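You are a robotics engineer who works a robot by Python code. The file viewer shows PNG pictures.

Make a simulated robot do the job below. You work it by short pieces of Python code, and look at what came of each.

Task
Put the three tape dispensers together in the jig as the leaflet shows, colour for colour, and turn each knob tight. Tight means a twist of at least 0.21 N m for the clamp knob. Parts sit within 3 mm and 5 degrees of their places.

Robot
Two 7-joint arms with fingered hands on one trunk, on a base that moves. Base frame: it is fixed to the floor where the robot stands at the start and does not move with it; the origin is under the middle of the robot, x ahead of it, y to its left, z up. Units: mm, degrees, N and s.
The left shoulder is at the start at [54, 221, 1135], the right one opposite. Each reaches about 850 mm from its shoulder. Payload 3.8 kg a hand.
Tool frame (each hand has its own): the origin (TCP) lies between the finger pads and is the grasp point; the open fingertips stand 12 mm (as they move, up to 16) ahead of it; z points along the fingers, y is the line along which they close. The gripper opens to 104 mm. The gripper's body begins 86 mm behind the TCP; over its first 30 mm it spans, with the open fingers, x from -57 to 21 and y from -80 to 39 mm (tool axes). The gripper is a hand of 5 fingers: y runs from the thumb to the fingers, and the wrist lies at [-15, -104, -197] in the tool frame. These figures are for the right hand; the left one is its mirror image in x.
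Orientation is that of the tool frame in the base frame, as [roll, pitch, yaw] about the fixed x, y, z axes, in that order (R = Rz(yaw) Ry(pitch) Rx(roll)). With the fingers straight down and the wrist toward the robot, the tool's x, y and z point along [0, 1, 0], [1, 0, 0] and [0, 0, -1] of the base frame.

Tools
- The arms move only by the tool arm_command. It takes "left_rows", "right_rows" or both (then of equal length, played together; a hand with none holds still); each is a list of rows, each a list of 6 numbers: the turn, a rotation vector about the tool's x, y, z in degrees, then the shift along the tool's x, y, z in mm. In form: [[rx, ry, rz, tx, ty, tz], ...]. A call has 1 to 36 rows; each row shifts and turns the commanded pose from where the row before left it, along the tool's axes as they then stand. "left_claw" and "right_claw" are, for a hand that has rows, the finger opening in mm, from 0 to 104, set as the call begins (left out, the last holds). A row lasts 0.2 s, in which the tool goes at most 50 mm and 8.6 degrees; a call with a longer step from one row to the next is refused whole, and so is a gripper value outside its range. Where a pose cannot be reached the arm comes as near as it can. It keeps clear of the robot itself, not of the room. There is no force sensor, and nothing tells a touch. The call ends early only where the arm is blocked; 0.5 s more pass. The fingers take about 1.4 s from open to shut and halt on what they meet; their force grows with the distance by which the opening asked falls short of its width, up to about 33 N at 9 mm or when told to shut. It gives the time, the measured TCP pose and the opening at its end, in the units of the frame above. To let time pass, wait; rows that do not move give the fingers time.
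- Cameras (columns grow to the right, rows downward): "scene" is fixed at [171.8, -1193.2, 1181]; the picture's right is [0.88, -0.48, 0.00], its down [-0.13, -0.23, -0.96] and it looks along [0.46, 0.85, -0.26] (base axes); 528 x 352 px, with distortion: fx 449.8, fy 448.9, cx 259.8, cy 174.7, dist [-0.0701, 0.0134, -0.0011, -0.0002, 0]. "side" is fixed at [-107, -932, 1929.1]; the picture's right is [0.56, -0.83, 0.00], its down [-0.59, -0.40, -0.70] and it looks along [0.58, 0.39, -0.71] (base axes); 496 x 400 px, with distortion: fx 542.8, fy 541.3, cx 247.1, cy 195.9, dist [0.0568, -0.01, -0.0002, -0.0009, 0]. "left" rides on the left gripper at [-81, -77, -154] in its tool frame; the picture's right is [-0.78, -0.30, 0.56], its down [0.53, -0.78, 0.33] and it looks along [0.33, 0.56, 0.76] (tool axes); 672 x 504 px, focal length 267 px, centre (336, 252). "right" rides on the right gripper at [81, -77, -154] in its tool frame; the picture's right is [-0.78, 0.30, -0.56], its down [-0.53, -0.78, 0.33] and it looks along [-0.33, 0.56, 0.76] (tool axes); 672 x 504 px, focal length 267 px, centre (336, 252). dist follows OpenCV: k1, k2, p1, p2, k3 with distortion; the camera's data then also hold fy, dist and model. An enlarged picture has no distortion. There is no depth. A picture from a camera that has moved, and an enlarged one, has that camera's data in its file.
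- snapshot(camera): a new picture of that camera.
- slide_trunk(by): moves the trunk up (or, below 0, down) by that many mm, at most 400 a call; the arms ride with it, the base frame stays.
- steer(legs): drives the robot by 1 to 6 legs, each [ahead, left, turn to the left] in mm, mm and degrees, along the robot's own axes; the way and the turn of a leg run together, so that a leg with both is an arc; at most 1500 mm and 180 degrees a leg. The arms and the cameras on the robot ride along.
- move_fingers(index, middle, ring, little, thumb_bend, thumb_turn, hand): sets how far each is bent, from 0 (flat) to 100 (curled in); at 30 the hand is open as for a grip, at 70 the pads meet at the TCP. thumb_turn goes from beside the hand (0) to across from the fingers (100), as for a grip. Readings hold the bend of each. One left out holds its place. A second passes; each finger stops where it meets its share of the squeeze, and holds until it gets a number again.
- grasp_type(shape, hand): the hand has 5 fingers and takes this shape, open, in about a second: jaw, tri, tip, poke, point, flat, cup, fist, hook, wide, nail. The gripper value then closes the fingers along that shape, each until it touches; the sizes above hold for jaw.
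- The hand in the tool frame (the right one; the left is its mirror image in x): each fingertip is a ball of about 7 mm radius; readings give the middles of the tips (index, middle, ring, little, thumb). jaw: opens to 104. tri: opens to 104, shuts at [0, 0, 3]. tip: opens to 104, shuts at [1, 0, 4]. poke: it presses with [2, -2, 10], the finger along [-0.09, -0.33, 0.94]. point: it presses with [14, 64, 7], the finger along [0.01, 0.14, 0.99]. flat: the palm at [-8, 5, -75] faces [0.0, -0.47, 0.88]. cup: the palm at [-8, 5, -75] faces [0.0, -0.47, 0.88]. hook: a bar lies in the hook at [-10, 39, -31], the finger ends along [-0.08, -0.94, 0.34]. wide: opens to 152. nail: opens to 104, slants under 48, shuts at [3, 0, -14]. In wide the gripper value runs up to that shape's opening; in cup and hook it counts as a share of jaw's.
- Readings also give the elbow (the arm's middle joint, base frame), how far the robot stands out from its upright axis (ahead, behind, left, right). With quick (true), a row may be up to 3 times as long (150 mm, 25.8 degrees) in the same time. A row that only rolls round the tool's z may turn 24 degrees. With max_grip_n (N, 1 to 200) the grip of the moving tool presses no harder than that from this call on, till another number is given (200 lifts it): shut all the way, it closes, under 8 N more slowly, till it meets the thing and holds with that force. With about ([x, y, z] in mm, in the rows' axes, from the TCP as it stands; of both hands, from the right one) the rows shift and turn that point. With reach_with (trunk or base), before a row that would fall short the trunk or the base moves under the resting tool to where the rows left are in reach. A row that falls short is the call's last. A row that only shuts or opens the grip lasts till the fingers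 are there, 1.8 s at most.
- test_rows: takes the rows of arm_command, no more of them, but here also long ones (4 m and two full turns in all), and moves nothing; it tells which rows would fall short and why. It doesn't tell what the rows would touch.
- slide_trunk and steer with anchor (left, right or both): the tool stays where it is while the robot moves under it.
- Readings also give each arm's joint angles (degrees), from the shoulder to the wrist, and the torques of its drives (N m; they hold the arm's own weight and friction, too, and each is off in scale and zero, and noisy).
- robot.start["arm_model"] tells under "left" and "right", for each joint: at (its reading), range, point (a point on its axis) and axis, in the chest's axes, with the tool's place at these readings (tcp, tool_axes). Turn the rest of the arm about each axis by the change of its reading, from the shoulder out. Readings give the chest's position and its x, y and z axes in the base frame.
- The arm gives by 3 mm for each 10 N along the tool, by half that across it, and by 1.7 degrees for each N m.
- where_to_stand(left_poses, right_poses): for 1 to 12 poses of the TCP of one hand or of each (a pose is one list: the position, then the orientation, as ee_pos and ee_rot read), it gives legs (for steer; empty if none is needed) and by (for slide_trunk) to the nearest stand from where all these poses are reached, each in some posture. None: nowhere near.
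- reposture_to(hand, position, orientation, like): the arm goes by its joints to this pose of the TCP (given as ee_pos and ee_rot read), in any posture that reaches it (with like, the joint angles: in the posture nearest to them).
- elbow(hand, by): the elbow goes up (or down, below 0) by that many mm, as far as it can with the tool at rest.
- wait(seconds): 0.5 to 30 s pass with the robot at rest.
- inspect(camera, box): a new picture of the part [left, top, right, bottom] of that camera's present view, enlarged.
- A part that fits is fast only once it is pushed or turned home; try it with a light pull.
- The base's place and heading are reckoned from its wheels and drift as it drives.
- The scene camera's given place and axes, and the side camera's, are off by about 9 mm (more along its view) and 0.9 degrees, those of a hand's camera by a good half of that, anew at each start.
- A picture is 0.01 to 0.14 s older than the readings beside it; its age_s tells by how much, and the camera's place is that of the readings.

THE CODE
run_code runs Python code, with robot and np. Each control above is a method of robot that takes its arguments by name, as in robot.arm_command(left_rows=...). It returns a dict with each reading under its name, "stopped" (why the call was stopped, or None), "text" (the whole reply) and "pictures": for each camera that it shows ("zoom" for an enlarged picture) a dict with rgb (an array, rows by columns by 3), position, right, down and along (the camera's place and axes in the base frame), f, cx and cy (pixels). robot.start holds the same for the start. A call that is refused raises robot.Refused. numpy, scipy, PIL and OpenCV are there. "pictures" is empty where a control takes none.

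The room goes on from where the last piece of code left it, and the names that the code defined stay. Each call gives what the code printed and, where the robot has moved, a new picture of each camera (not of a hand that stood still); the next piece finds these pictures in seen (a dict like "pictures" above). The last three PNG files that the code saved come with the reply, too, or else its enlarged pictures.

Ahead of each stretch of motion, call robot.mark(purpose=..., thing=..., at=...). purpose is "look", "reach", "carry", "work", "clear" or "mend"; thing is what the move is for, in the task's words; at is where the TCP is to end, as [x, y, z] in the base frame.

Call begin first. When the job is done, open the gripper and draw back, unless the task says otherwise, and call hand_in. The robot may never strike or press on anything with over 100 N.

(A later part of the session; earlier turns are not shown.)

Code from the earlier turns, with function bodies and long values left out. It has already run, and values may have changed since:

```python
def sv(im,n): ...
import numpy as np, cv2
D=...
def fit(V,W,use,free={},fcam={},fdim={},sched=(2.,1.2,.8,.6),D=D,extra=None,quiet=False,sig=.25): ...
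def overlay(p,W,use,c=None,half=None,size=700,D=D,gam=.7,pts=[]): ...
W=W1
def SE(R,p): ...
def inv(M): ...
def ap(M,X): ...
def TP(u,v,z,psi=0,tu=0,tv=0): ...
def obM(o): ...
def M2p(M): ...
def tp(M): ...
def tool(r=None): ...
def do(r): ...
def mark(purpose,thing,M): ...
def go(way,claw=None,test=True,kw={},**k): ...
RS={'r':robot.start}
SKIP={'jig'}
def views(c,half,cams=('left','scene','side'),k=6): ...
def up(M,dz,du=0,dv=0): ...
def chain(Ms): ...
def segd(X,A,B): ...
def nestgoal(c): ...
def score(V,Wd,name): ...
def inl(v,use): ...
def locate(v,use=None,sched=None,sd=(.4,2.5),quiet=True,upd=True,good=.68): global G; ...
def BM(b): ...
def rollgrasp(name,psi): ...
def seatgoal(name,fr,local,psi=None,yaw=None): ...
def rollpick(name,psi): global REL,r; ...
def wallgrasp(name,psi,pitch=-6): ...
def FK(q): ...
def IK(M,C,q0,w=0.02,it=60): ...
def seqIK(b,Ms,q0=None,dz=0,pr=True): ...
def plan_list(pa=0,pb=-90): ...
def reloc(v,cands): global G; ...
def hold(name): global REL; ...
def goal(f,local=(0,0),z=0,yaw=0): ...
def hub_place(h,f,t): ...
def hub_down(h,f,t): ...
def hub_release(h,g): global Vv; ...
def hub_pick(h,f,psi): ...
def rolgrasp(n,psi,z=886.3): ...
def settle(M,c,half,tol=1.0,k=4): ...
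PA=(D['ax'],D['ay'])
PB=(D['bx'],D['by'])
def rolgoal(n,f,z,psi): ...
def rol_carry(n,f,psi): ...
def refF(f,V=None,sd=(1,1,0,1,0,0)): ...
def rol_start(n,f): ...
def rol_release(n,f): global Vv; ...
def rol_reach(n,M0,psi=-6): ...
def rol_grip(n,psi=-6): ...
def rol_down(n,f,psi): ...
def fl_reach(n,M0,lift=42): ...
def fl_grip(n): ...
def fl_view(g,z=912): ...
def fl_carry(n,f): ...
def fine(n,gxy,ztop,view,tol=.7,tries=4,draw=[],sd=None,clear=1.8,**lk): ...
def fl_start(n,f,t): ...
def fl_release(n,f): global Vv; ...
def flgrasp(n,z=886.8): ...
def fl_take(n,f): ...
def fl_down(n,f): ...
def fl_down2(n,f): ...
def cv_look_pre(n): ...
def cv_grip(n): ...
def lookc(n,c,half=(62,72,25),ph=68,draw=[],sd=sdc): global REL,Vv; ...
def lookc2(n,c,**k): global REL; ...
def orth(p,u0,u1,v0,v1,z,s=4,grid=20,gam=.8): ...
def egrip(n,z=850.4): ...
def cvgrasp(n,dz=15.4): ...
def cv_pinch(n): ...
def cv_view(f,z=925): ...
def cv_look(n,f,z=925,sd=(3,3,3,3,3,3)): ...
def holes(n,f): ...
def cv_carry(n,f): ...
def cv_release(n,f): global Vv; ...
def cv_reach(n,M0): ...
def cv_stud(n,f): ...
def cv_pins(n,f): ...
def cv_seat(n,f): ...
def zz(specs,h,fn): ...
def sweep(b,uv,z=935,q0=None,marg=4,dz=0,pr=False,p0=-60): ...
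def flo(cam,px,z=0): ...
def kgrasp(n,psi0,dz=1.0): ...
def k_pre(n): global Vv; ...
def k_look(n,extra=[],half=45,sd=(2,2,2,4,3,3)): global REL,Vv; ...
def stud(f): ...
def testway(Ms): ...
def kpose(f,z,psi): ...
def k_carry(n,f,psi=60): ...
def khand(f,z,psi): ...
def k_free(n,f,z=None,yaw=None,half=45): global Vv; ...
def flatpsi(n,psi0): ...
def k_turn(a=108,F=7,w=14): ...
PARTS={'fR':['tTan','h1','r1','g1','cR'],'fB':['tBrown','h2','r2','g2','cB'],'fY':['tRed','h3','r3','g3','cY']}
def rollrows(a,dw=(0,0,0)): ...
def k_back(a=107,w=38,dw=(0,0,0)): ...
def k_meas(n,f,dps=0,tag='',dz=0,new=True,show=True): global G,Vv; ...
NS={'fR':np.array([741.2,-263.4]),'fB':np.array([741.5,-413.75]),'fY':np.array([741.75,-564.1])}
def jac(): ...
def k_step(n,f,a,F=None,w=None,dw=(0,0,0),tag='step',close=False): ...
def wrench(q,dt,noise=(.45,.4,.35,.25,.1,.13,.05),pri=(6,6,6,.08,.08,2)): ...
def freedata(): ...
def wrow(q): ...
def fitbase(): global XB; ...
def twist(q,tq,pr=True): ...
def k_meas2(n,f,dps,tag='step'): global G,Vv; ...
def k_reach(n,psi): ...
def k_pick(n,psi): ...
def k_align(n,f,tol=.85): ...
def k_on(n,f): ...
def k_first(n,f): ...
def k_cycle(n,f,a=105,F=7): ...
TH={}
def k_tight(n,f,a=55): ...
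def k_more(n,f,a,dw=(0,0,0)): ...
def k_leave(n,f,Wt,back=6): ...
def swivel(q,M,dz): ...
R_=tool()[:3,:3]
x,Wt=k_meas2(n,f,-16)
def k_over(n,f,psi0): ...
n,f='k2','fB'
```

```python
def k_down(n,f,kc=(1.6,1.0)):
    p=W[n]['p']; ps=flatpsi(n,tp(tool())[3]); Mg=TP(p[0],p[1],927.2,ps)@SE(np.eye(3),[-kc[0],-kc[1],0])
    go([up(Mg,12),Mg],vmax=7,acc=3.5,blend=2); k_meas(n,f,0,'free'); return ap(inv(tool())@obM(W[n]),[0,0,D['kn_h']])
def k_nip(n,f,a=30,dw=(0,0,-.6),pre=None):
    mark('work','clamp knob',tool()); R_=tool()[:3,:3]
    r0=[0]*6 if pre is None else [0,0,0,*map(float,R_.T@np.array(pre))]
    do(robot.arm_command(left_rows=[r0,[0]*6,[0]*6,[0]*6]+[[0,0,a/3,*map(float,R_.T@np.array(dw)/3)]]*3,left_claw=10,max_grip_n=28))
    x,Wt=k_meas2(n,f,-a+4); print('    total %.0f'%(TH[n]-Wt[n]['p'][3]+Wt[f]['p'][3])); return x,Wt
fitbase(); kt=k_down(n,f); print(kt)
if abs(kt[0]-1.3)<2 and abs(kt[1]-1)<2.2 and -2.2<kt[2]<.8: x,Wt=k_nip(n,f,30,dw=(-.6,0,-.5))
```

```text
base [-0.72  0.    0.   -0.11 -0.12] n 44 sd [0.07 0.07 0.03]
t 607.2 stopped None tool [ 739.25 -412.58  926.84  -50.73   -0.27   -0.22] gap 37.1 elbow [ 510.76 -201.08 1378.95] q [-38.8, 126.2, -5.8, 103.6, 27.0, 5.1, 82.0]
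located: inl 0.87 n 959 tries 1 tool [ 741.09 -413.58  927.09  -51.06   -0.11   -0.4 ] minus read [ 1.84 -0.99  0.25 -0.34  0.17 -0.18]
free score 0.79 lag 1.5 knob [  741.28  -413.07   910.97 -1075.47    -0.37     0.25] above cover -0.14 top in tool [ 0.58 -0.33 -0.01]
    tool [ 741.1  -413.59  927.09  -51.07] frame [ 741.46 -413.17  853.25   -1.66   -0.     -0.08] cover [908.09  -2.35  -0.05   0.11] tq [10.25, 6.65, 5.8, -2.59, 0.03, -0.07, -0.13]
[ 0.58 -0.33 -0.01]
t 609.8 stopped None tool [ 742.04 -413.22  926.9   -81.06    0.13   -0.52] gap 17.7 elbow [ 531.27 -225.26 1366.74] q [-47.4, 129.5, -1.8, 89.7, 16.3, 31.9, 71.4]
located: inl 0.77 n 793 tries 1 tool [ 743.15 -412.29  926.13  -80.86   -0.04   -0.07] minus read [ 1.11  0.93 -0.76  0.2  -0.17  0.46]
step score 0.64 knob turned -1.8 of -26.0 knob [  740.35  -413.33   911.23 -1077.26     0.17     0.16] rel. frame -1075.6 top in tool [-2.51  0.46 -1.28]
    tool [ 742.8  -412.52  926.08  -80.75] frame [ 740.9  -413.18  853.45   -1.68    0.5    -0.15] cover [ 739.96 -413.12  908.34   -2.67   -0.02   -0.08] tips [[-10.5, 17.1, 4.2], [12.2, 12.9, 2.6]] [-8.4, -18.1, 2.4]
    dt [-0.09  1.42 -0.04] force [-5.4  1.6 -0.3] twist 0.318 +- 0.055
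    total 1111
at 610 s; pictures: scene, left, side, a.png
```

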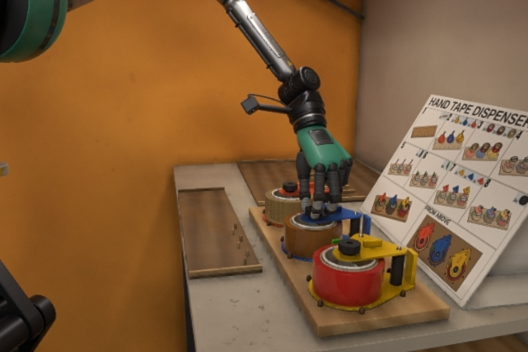

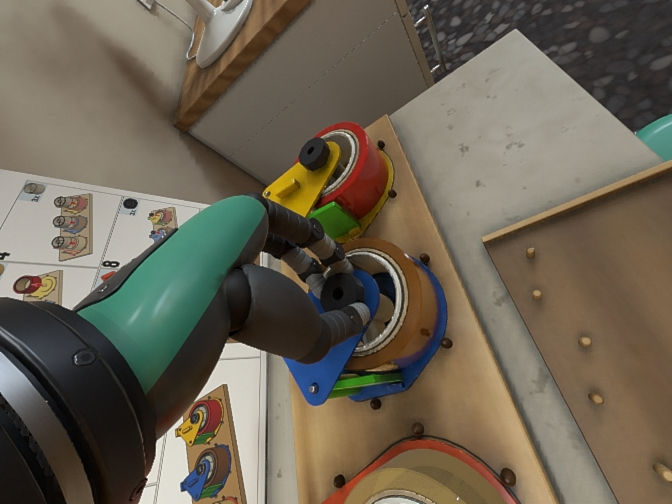

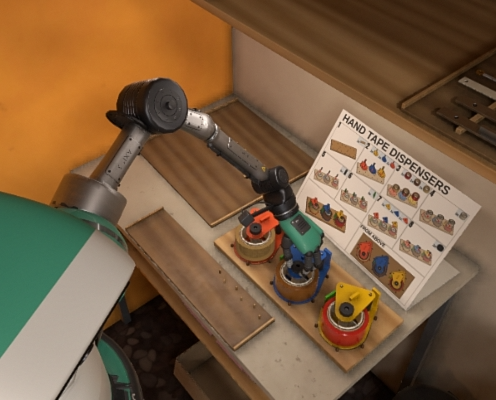

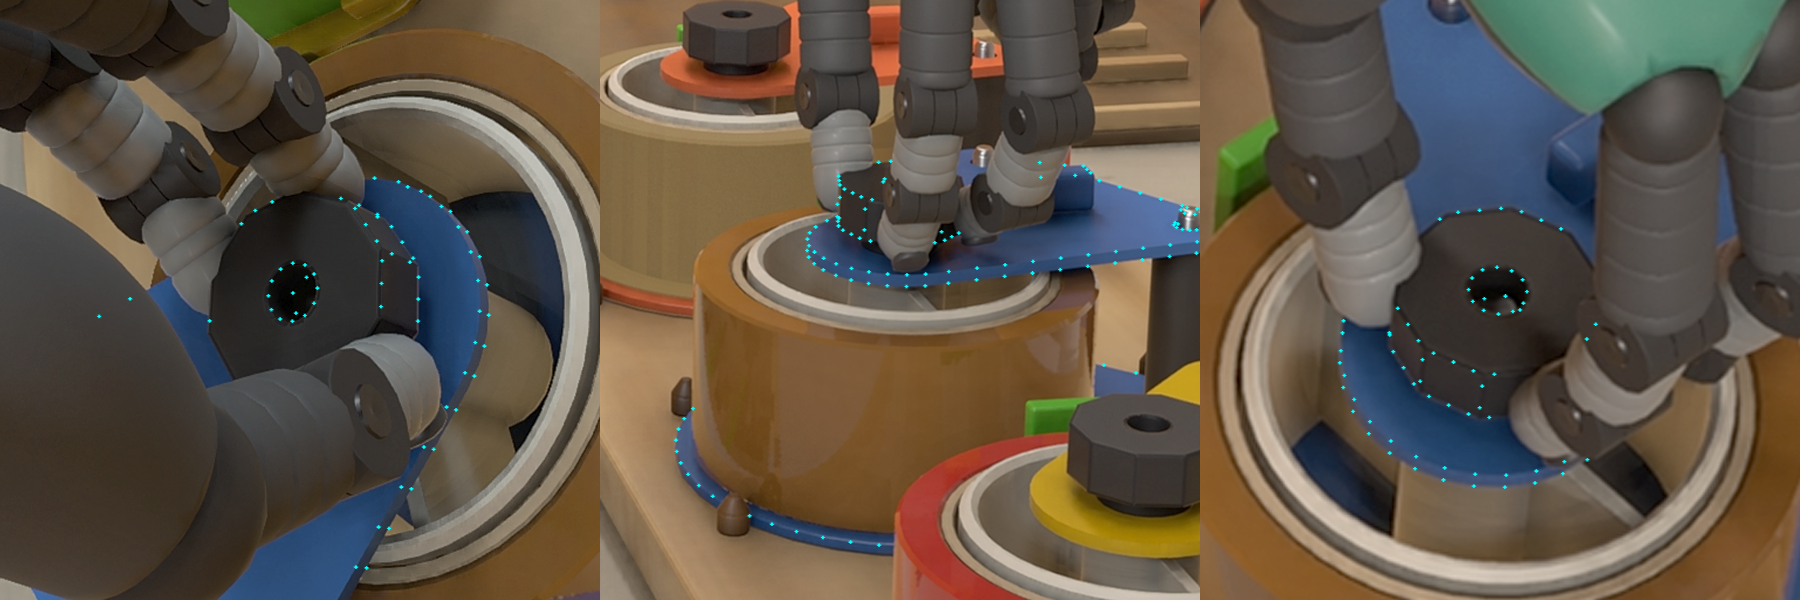

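```python
def k_push(n,f,a,F=30):
    do(robot.arm_command(left_rows=[[0,0,a/2,0,0,.35],[0,0,a/2,0,0,.25]],max_grip_n=F))
    x,Wt=k_meas2(n,f,-a); print('    total %.0f'%(TH[n]-Wt[n]['p'][3]+Wt[f]['p'][3])); return x,Wt
x,Wt=k_push(n,f,17)
```

```text
t 610.7 stopped None tool [ 742.75 -413.06  926.18  -97.25   -0.24   -0.39] gap 17.0 elbow [ 541.84 -239.12 1353.55] q [-53.8, 131.2, 2.8, 81.0, 11.1, 45.5, 64.0]
located: inl 0.72 n 711 tries 1 tool [ 743.23 -412.85  926.17  -97.3    -0.14   -0.39] minus read [ 0.48  0.2  -0.01 -0.05  0.1   0.01]
step score 0.71 knob turned -15.0 of -17.0 knob [  740.41  -413.27   911.3  -1092.25    -0.06     0.55] rel. frame -1090.6 top in tool [-2.3   0.57 -1.23]
    tool [ 742.93 -412.98  926.22  -97.23] frame [ 740.94 -413.19  853.39   -1.7     0.3    -0.16] cover [ 739.92 -413.07  908.33   -2.71   -0.01   -0.05] tips [[-8.9, 18.0, 5.1], [11.6, 13.8, 2.7]] [-6.0, -19.0, 2.5]
    dt [-0.42  1.07 -0.2 ] force [-3.9  0.5 -0.1] twist 0.436 +- 0.054
    total 1126
at 611 s; pictures: scene, left, side, a.png
```

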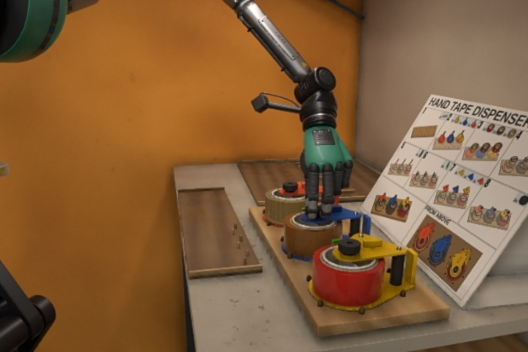

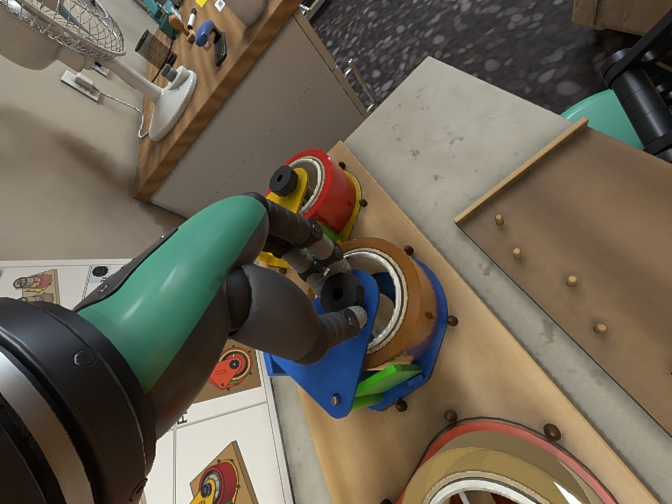

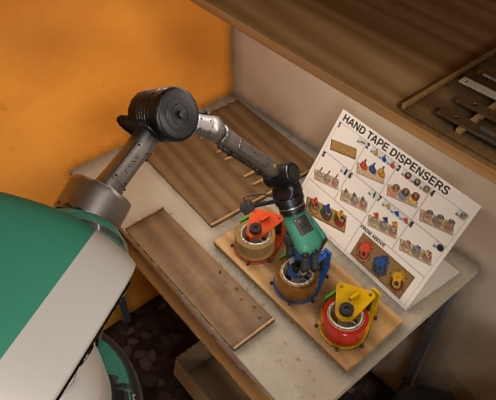

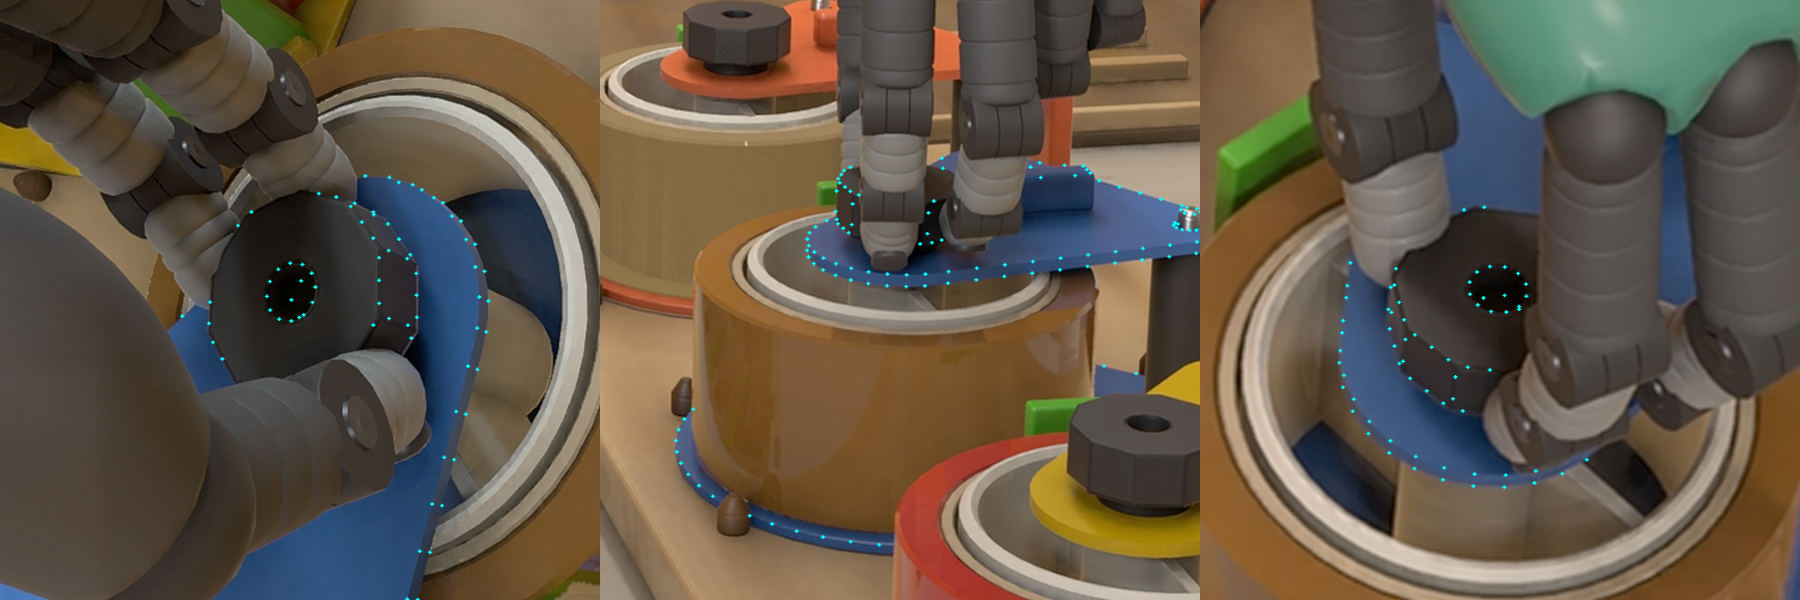

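```python
k_leave(n,f,Wt,back=3)
TH['k3']=-160.3; n,f='k3','fY'; k_over(n,f,-66)
kt=k_down(n,f); print(kt)
if abs(kt[0]-1.3)<2 and abs(kt[1]-1)<2.2 and -2.2<kt[2]<.8: x,Wt=k_nip(n,f,33,dw=(-.6,0,-.5))
```

```text
t 612.8 stopped None tool [ 742.08 -412.52  943.32  -94.83    0.01   -0.54] gap 36.5 elbow [ 536.94 -238.46 1365.01] q [-48.9, 131.2, 0.0, 84.2, 11.0, 44.2, 66.6]
located: inl 0.85 n 804 tries 1 tool [ 740.73 -412.78  943.13  -95.25   -0.05   -0.55] minus read [-1.35 -0.26 -0.19 -0.41 -0.06 -0.01]
free score 0.74 lag -1.0 knob [  740.69  -413.39   911.05 -1093.22    -0.23     0.53] above cover -0.19 top in tool [ 0.06  0.52 15.98]
    tool [ 740.67 -412.79  943.15  -95.24] frame [ 740.98 -413.24  853.21   -1.72    0.02   -0.03] cover [908.21  -2.59  -0.02   0.11] tq [11.69, 6.57, 5.01, -3.94, 0.51, 0.18, -0.07]
knob rel. frame -1091.4992101658947 under load -1090.552334436679
    dt [0.04 0.01 0.05] force [-0.2  0.1 -0. ] twist -0.053 +- 0.055
every row is in reach
t 614.9 stopped None tool [ 740.59 -561.43  943.13  -67.24    0.17    0.41] gap 38.2 elbow [ 546.53 -309.17 1381.65] q [-53.1, 145.4, 11.3, 93.8, 21.1, 12.2, 94.9]
located: inl 0.84 n 535 tries 1 tool [ 740.75 -562.67  943.65  -67.08    0.23    0.48] minus read [ 0.16 -1.24  0.52  0.16  0.06  0.07]
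free score 0.74 lag -0.4 knob [  741.76  -562.54   911.17 -1273.46    -0.22     0.67] above cover -0.14 top in tool [ 1.31  0.35 16.35]
    tool [ 740.73 -562.73  943.66  -67.06] frame [ 742.04 -562.56  853.28   -2.33    0.04   -0.04] cover [908.29  -3.39  -0.09   0.14] tq [14.33, 2.62, 5.56, -3.64, 0.12, -0.19, -0.14]
t 616.2 stopped None tool [ 738.17 -562.91  927.06  -67.16    0.11   -0.02] gap 38.2 elbow [ 552.74 -312.   1370.23] q [-56.3, 144.0, 13.5, 93.2, 20.8, 10.4, 93.1]
located: inl 0.88 n 455 tries 1 tool [ 739.18 -562.89  928.24  -67.15    0.11   -0.02] minus read [ 1.01  0.02  1.18  0.02 -0.    0.  ]
free score 0.75 lag -0.0 knob [  741.8   -562.54   911.19 -1273.49    -0.11     0.34] above cover -0.16 top in tool [2.66 0.68 0.95]
    tool [ 739.18 -562.91  928.27  -67.15] frame [ 742.04 -562.55  853.29   -2.31    0.06   -0.04] cover [908.32  -3.38  -0.06   0.16] tq [13.99, 2.26, 5.58, -3.59, 0.13, -0.19, -0.12]
[2.66 0.68 0.95]
at 616 s; pictures: scene, left, side, a.png
```

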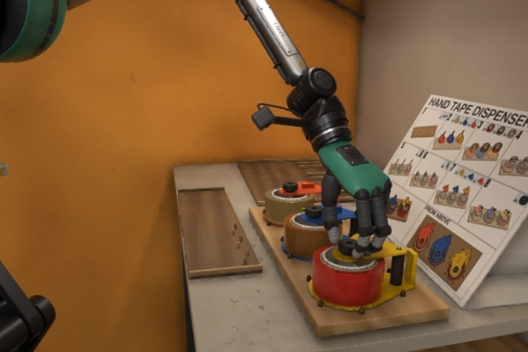

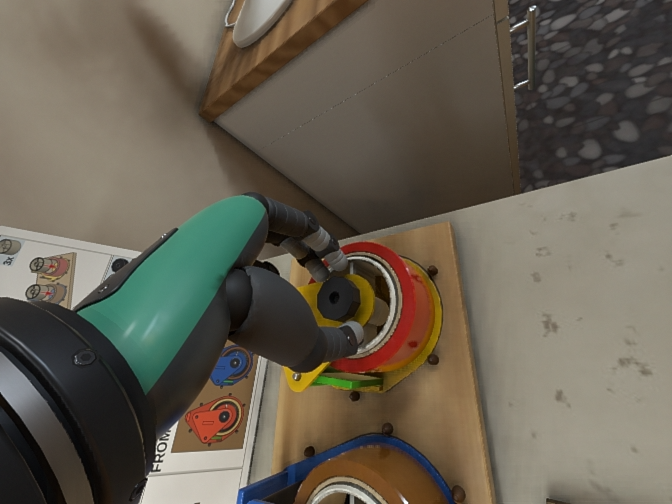

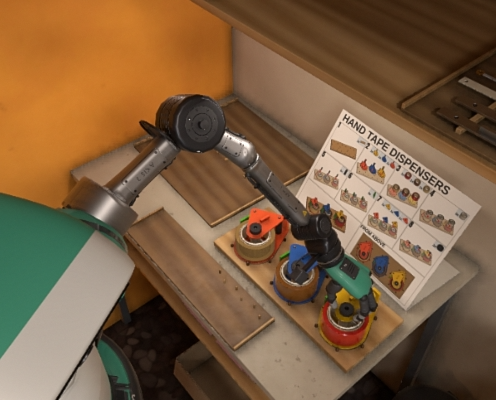

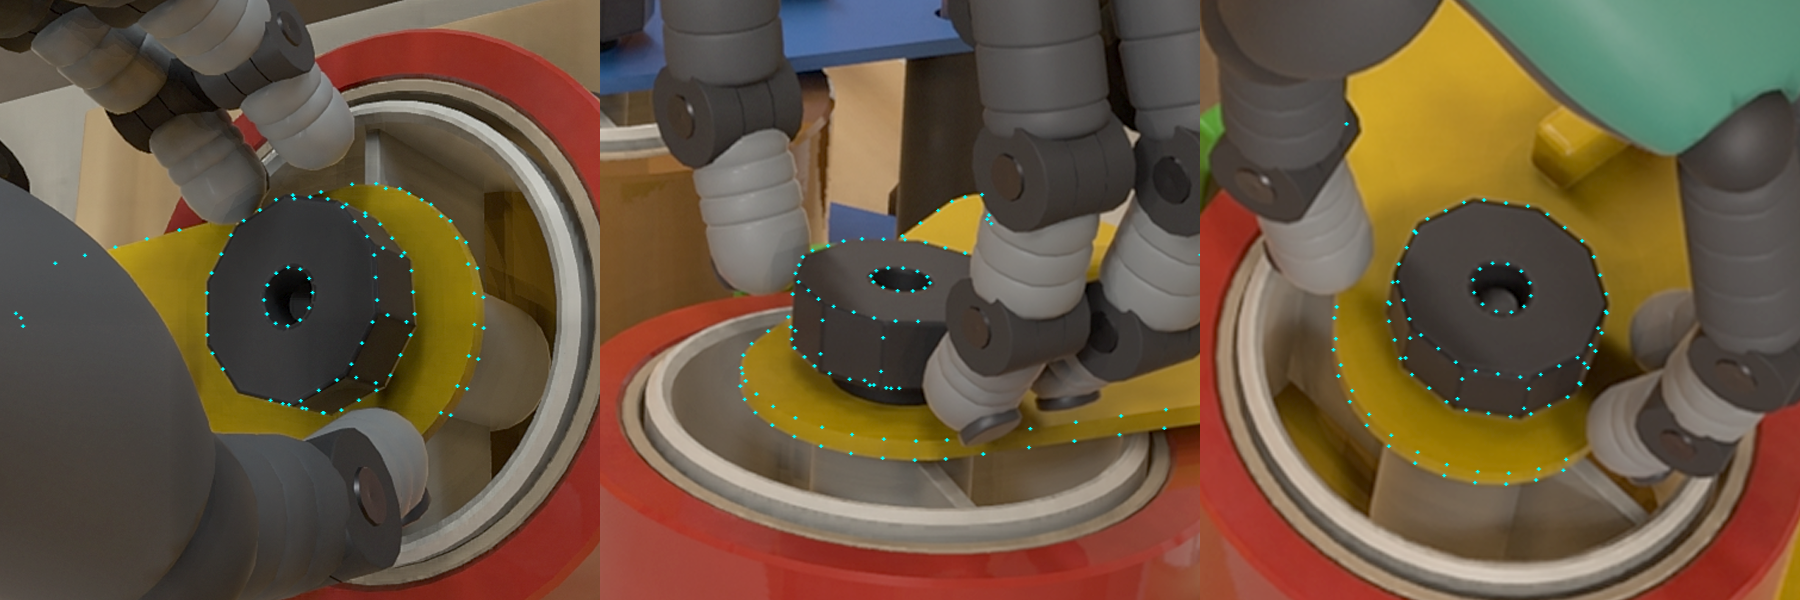

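```python
res=robot.test_rows(left_rows=[[0,0,0,0,0,1.3]]+[[0,0,11,0,0,.2]]*5)['text'].split('\n')[0]; print(res)
if res.startswith('every'): x,Wt=k_nip(n,f,33,dw=(-.4,0,-.5),pre=(.5,0,-1.2))
```

```text
left hand would fall short: row 5, 6 (row 5: joint 1, 2 at its end (1 is at the shoulder); short by 1.0 mm and 5.0 degrees; another posture of the arm reaches the last pose; with reach_with the robot looks for a place from which the rows are in reach)
at 616 s; pictures: scene, side
```

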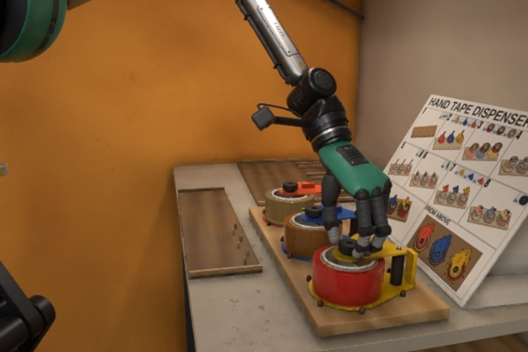

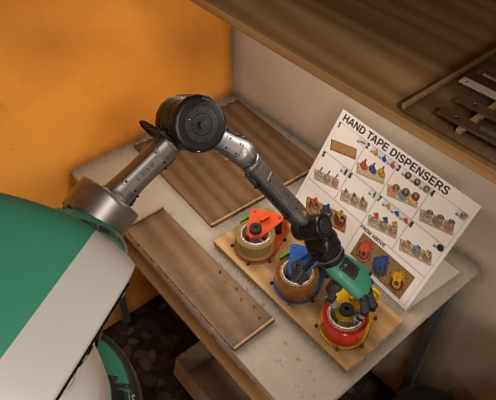

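```python
res=robot.test_rows(left_rows=[[0,0,-18,0,0,.3]]*2+[[0,0,11,0,0,.2]]*5)['text'].split('\n')[0]; print(res)
if res.startswith('every'):
    do(robot.arm_command(left_rows=rollrows(-36,(.8,0,-.8)))); k_meas(n,f,0,'free')
    print(robot.test_rows(left_rows=[[0,0,11,0,0,.2]]*5)['text'].split('\n')[0])
```

```text
every row is in reach
t 617.2 stopped None tool [ 740.37 -563.82  928.96  -31.25   -0.16   -0.12] gap 38.2 elbow [ 551.15 -309.87 1375.61] q [-55.0, 144.0, 18.0, 103.4, 42.3, -21.9, 101.6]
located: inl 0.88 n 586 tries 1 tool [ 740.36 -563.48  926.83  -31.29   -0.15   -0.11] minus read [-0.01  0.35 -2.14 -0.04  0.01  0.01]
free score 0.80 lag 0.4 knob [  741.85  -562.58   911.16 -1273.08    -0.23     0.42] above cover -0.14 top in tool [ 1.64  0.87 -0.47]
    tool [ 740.37 -563.47  926.81  -31.28] frame [ 742.1  -562.55  853.31   -2.28    0.08   -0.05] cover [908.28  -3.45  -0.03   0.13] tq [13.71, 1.92, 5.56, -2.84, -0.33, -0.37, -0.08]
every row is in reach
at 617 s; pictures: scene, left, side, a.png
```

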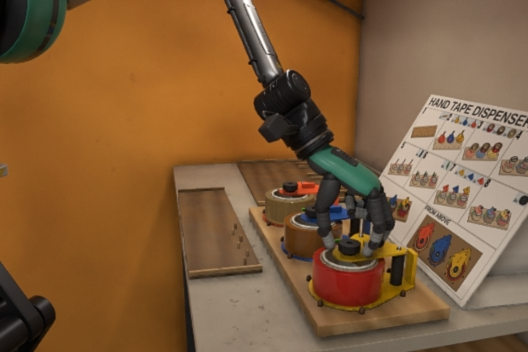

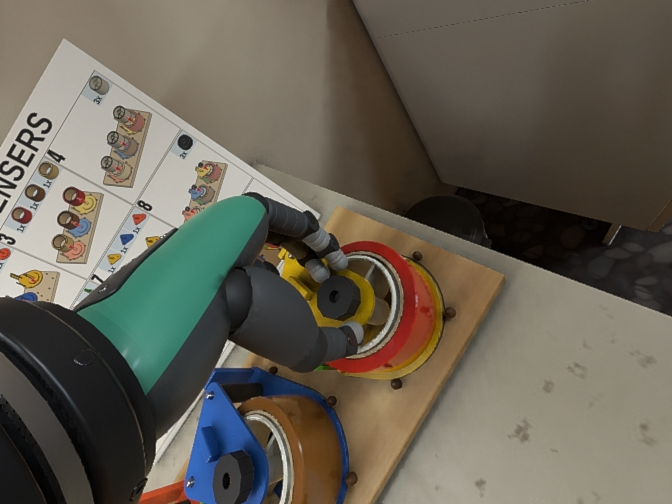

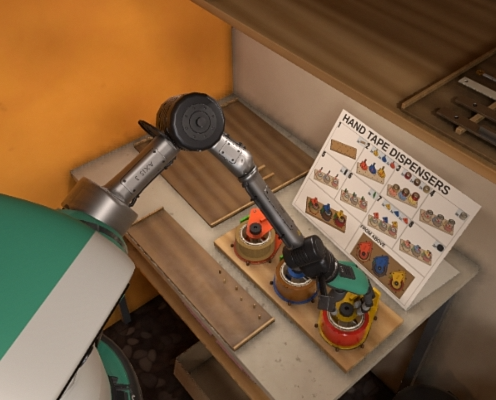

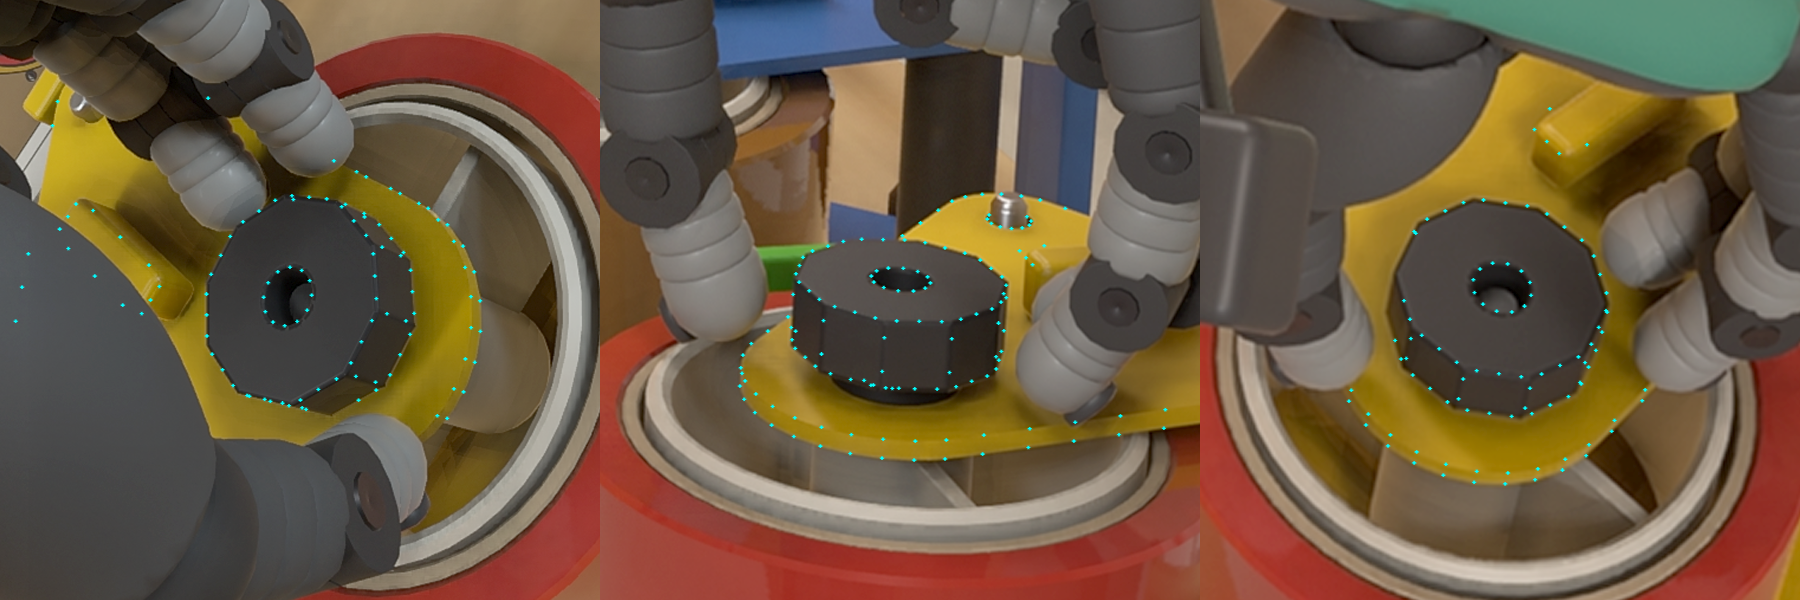

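```python
fitbase(); x,Wt=k_nip(n,f,32,dw=(0,.3,-.4))
tot=TH[n]-Wt[n]['p'][3]+Wt[f]['p'][3]
if tot<1122 and np.hypot(*Wt[f]['p'][4:])<1.6: x,Wt=k_push(n,f,float(np.clip(1128-tot,8,17)))
```

```text
base [-0.73  0.01  0.   -0.12 -0.12] n 49 sd [0.06 0.06 0.03]
t 619.7 stopped None tool [ 744.3  -559.34  927.01  -62.98    0.14   -0.46] gap 20.9 elbow [ 554.02 -315.13 1376.08] q [-55.0, 145.1, 11.8, 94.7, 32.2, 7.2, 86.1]
located: inl 0.88 n 500 tries 1 tool [ 744.15 -559.64  926.85  -62.75   -0.08   -0.38] minus read [-0.15 -0.3  -0.16  0.23 -0.23  0.08]
step score 0.73 knob turned -2.8 of -28.0 knob [  741.55  -562.77   911.62 -1275.83     0.2     -0.01] rel. frame -1273.4 top in tool [-3.61  1.5  -0.93]
    tool [ 744.08 -559.84  926.84  -62.72] frame [ 742.07 -562.41  853.75   -2.46    0.59   -0.36] cover [ 741.09 -562.1   908.71   -3.48    0.38   -0.1 ] tips [[-7.7, 20.7, 3.8], [9.1, 15.2, 3.1]] [-5.5, -17.5, 2.5]
    dt [-0.03  1.55 -0.08] force [-5.9  2.  -0.4] twist 0.396 +- 0.075
    total 1113
t 620.6 stopped None tool [ 744.   -561.01  926.34  -77.42   -0.29   -0.45] gap 20.3 elbow [ 556.41 -311.68 1362.89] q [-58.4, 144.6, 13.2, 87.8, 22.6, 20.3, 82.9]
located: inl 0.84 n 477 tries 1 tool [ 744.66 -559.56  926.08  -77.5    -0.53   -0.27] minus read [ 0.67  1.45 -0.26 -0.07 -0.24  0.18]
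step score 0.72 knob turned -11.3 of -14.9 knob [  741.49  -562.74   911.6  -1287.17     0.47    -0.37] rel. frame -1284.7 top in tool [-3.53  2.37 -1.21]
    tool [ 744.33 -559.8   926.53  -77.48] frame [ 742.01 -562.45  853.79   -2.43    0.58   -0.4 ] cover [ 740.95 -562.22  908.76   -3.57    0.27   -0.18] tips [[-11.4, 18.7, 4.6], [10.1, 14.6, 3.5]] [-4.9, -16.9, 1.9]
    dt [-0.18  1.58 -0.14] force [-6.   0.2 -0.1] twist 0.447 +- 0.059
    total 1124
at 621 s; pictures: scene, left, side, a.png
```

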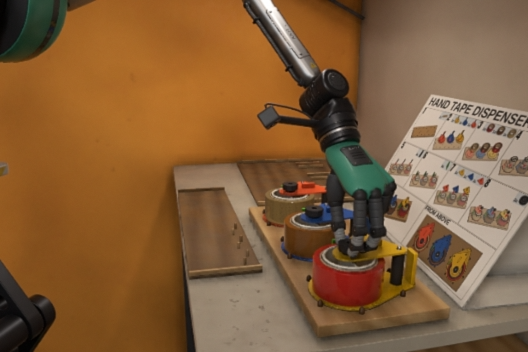

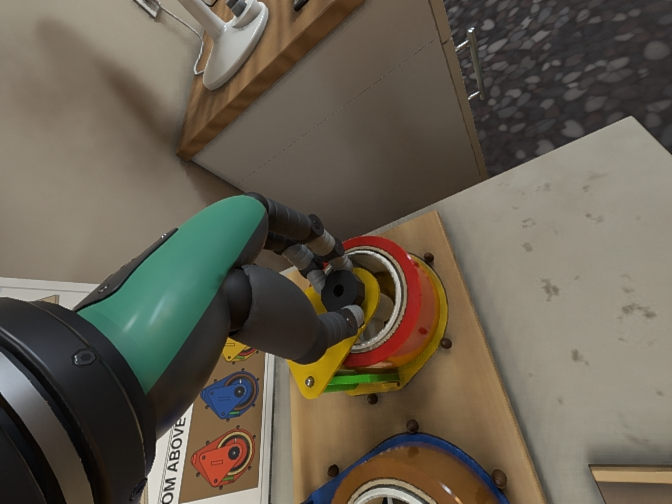

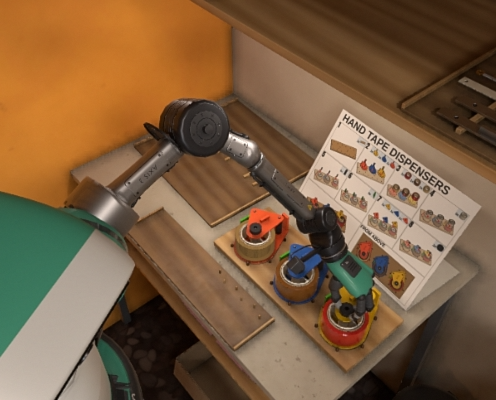

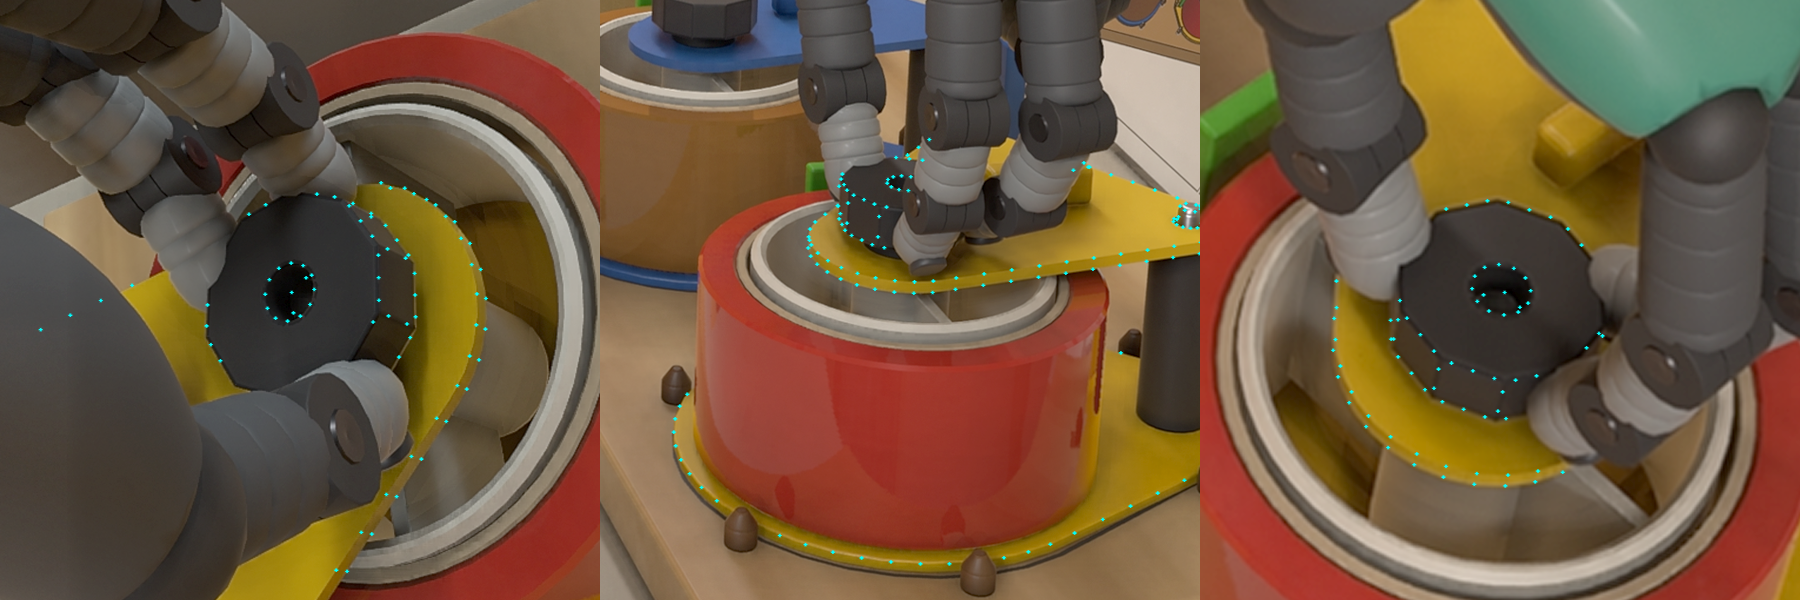

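```python
k_leave(n,f,Wt,back=3)
M=tool(); Me=TP(640,-330,1040,-70); way=[up(M,45,-10,12),Me]; res=chain(way); print(res)
if res.startswith('every'):
    mark('clear','tape dispensers',Me); go(way,claw=104,vmax=45,wmax=8,acc=14,blend=25)
```

```text
t 622.8 stopped None tool [ 740.39 -561.54  944.74  -75.08   -0.24   -0.06] gap 35.9 elbow [ 551.8  -301.22 1372.89] q [-55.4, 143.0, 13.9, 90.6, 14.4, 18.4, 92.8]
located: inl 0.80 n 519 tries 1 tool [ 739.89 -561.59  944.04  -75.15   -0.17    0.1 ] minus read [-0.5  -0.05 -0.69 -0.07  0.07  0.16]
free score 0.73 lag 0.3 knob [  741.68  -562.78   911.12 -1286.87    -0.13    -0.31] above cover -0.21 top in tool [ 1.87  1.5  17.21]
    tool [ 739.4  -561.72  944.46  -75.21] frame [ 741.84 -562.77  853.23   -2.04    0.     -0.03] cover [908.3   -3.32  -0.06   0.11] tq [14.36, 2.97, 5.33, -3.51, 0.29, -0.05, -0.1]
knob rel. frame -1284.8325327658533 under load -1284.7385353387153
    dt [0.06 0.11 0.02] force [-0.5  0.6 -0.1] twist 0.009 +- 0.064
every row is in reach
t 625.4 stopped None tool [ 641.83 -329.42 1038.2   -70.41    0.19   -0.08] gap 98.0 elbow [ 392.75 -151.7  1463.6 ] q [7.7, 134.8, -44.5, 120.4, 4.1, 29.9, 83.8]
at 625 s; pictures: scene, left, side, a.png
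```

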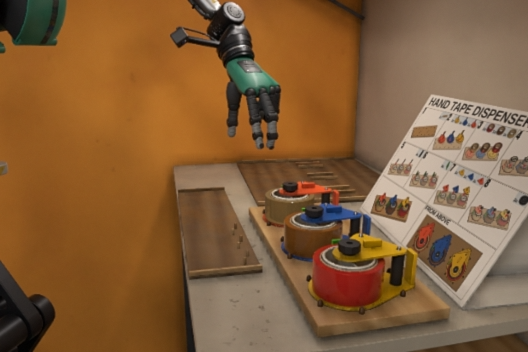

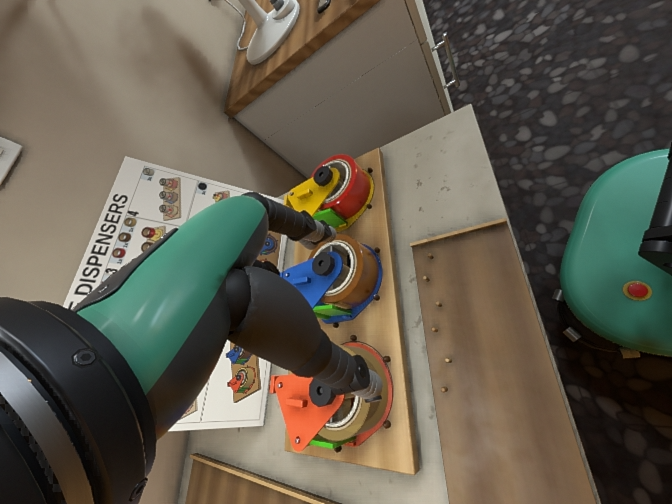

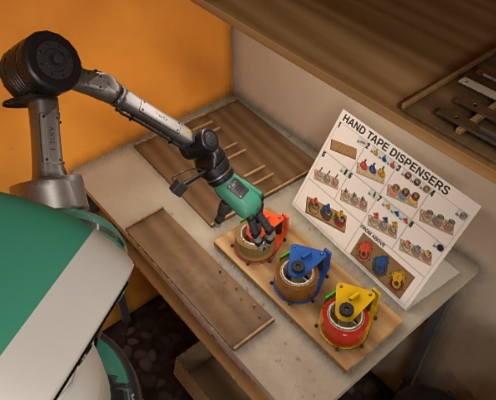

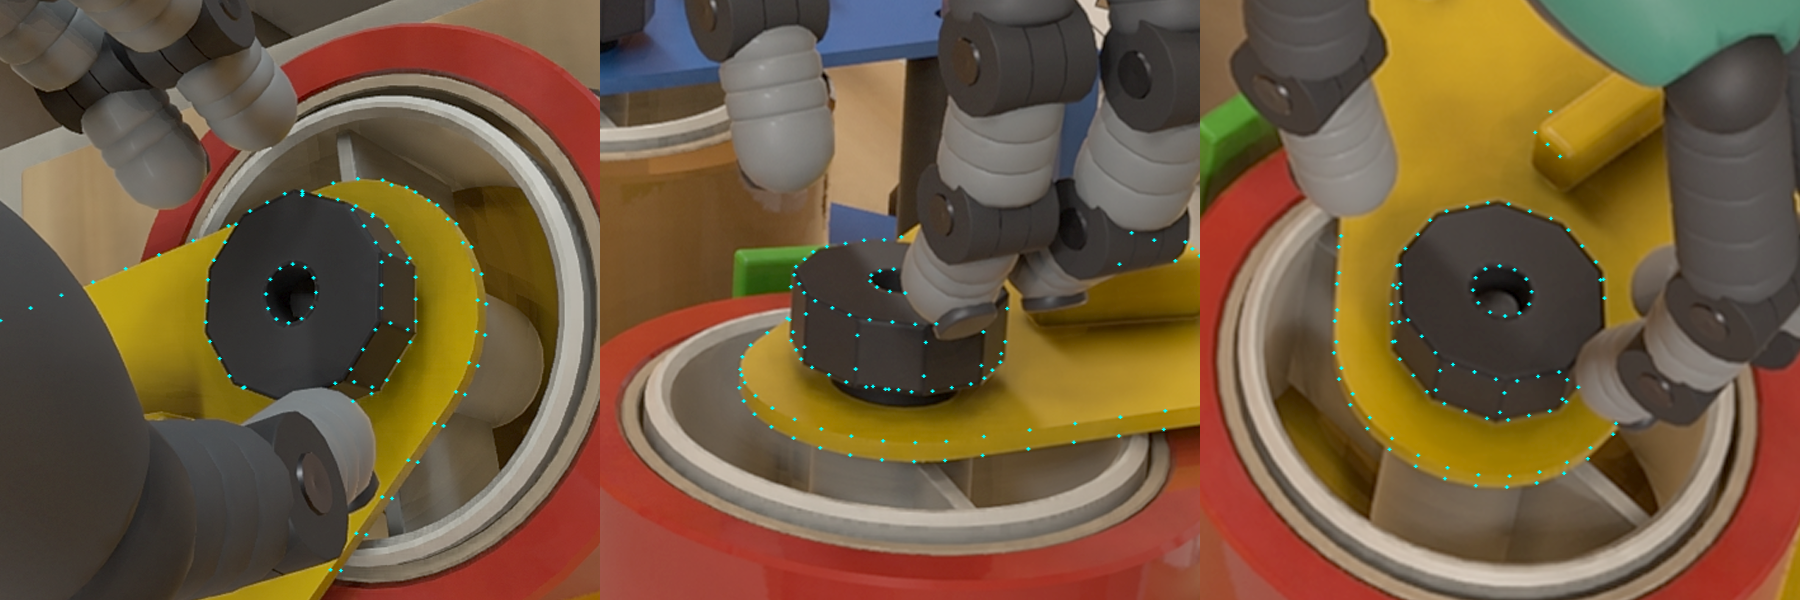

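```python
KN={'fR':'k1','fB':'k2','fY':'k3'}
Vv=views([765,-413,885],(105,225,45),cams=('left','scene','side'),k=dict(left=5,scene=6,side=6))
allu=[k for k in W if k not in SKIP]; Vv[0]=locate(Vv[0],use=allu,good=.6)
print({g:np.round(W[g]['p'],1).tolist() for g in('g1','g2','g3','h1','h2','h3')})
fr={}
for f_ in PARTS:
    t,h,r_,g,c=PARTS[f_]; fr.update({f_:(1,1,.3,1,.3,.3),t:(1.5,1.5,.5,0,.3,.3),h:(1.5,1.5,.5,4,.3,.3),r_:(1,1,.5,0,0,0),g:(1,1,.5,6,0,0),c:(1,1,.5,1,.4,.4),KN[f_]:(.7,.7,.5,3,.5,.5)})
V2,W2,_=fit(Vv,W,allu,free=fr,fcam={0:(.3,.3,.3,1.5,1.5,1.5)},sched=(3,2,1.5,1,.6),quiet=True)
for f_ in PARTS:
    F_=obM(W2[f_]); print(f_,'off nest',np.round(W2[f_]['p'][:2]-NS[f_],1),'z,yaw,tilt',np.round(W2[f_]['p'][2:],2),'score %.2f'%score(V2,W2,f_))
    for k_ in PARTS[f_]+[KN[f_]]: print('   %-7s'%k_,np.round(M2p(inv(F_)@obM(W2[k_])),1),'score %.2f'%score(V2,W2,k_))
print('pins',PA,PB)
sv(np.hstack([overlay(v,W2,allu,c=[760,-413,885],half=230,size=660) for v in V2]),'a.png')
ims=[np.hstack([overlay(v,W2,PARTS[f_]+[f_],c=ap(obM(W2[f_]),[15,35,40]),half=55,size=420) for v in V2]) for f_ in PARTS]
sv(np.vstack(ims),'b.png')
```

```text
located: inl 0.81 n 1095 tries 1 tool [ 641.24 -329.52 1039.48  -70.29    0.06   -0.22] minus read [-0.59 -0.1   1.27  0.12 -0.13 -0.13]
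{'g1': [783.9, -208.8, 856.1, -1.8, 0.0, 0.0], 'g2': [782.3, -360.2, 856.0, -2.6, 0.0, 0.0], 'g3': [783.8, -509.9, 856.0, -4.3, 0.0, 0.0], 'h1': [741.1, -262.3, 859.3, -87.9, 0.0, 0.0], 'h2': [740.2, -413.9, 859.5, -89.5, 0.0, 0.0], 'h3': [741.8, -563.0, 859.4, -90.0, 0.0, 0.0]}
fR off nest [0.5 1.7] z,yaw,tilt [853.09  -2.34   0.12   0.07] score 0.74
   tTan    [ -0.7   0.1   3.1 -66.3  -0.1  -0.3] score 0.66
   h1      [ -0.6  -0.7   6.1 -83.   -0.1  -0.1] score 0.65
   r1      [75.9 -0.5  2.9  4.2 -0.1 -0.1] score 0.82
   g1      [40.1 54.8  3.   1.  -0.1 -0.1] score 0.92
   cR      [-0.4  0.3 54.9 -1.  -0.1 -0. ] score 0.81
   k1      [-0.3  0.  57.6 17.6 -0.1  0.2] score 0.77
fB off nest [-0.6  0.6] z,yaw,tilt [853.23  -1.69   0.11  -0.05] score 0.65
   tBrown  [-1.1 -0.9  3.1  1.6 -0.1 -0.2] score 0.65
   h2      [ -0.6  -0.6   5.9 -87.6  -0.2   0. ] score 0.68
   r2      [76.1 -0.3  2.6  2.6 -0.1  0.1] score 0.77
   g2      [39.8 54.2  2.5 -1.1 -0.1  0.1] score 0.74
   cB      [-0.9  0.3 54.9 -0.8 -0.2  0.2] score 0.69
   k2      [ -0.2   0.   57.7 -12.3  -0.3   0.4] score 0.77
fY off nest [0.2 1.5] z,yaw,tilt [853.25  -2.18   0.06  -0.08] score 0.71
   tRed    [-0.5 -1.2  3.   2.3  0.  -0.1] score 0.69
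   h3      [  0.   -0.2   6.  -87.6  -0.1   0. ] score 0.64
   r3      [76.1  0.   2.5  1.  -0.1  0.1] score 0.91
   g3      [39.7 54.6  2.8 -1.7 -0.1  0.1] score 0.74
   cY      [-0.8  0.7 54.9 -1.1 -0.2  0.2] score 0.78
   k3      [ -0.    0.1  57.7 155.5  -0.3  -0.1] score 0.77
pins (np.float64(76.1278969149148), 0.0) (np.float64(40.05790881988154), np.float64(54.62743699792281))
at 625 s; pictures: a.png, b.png
```

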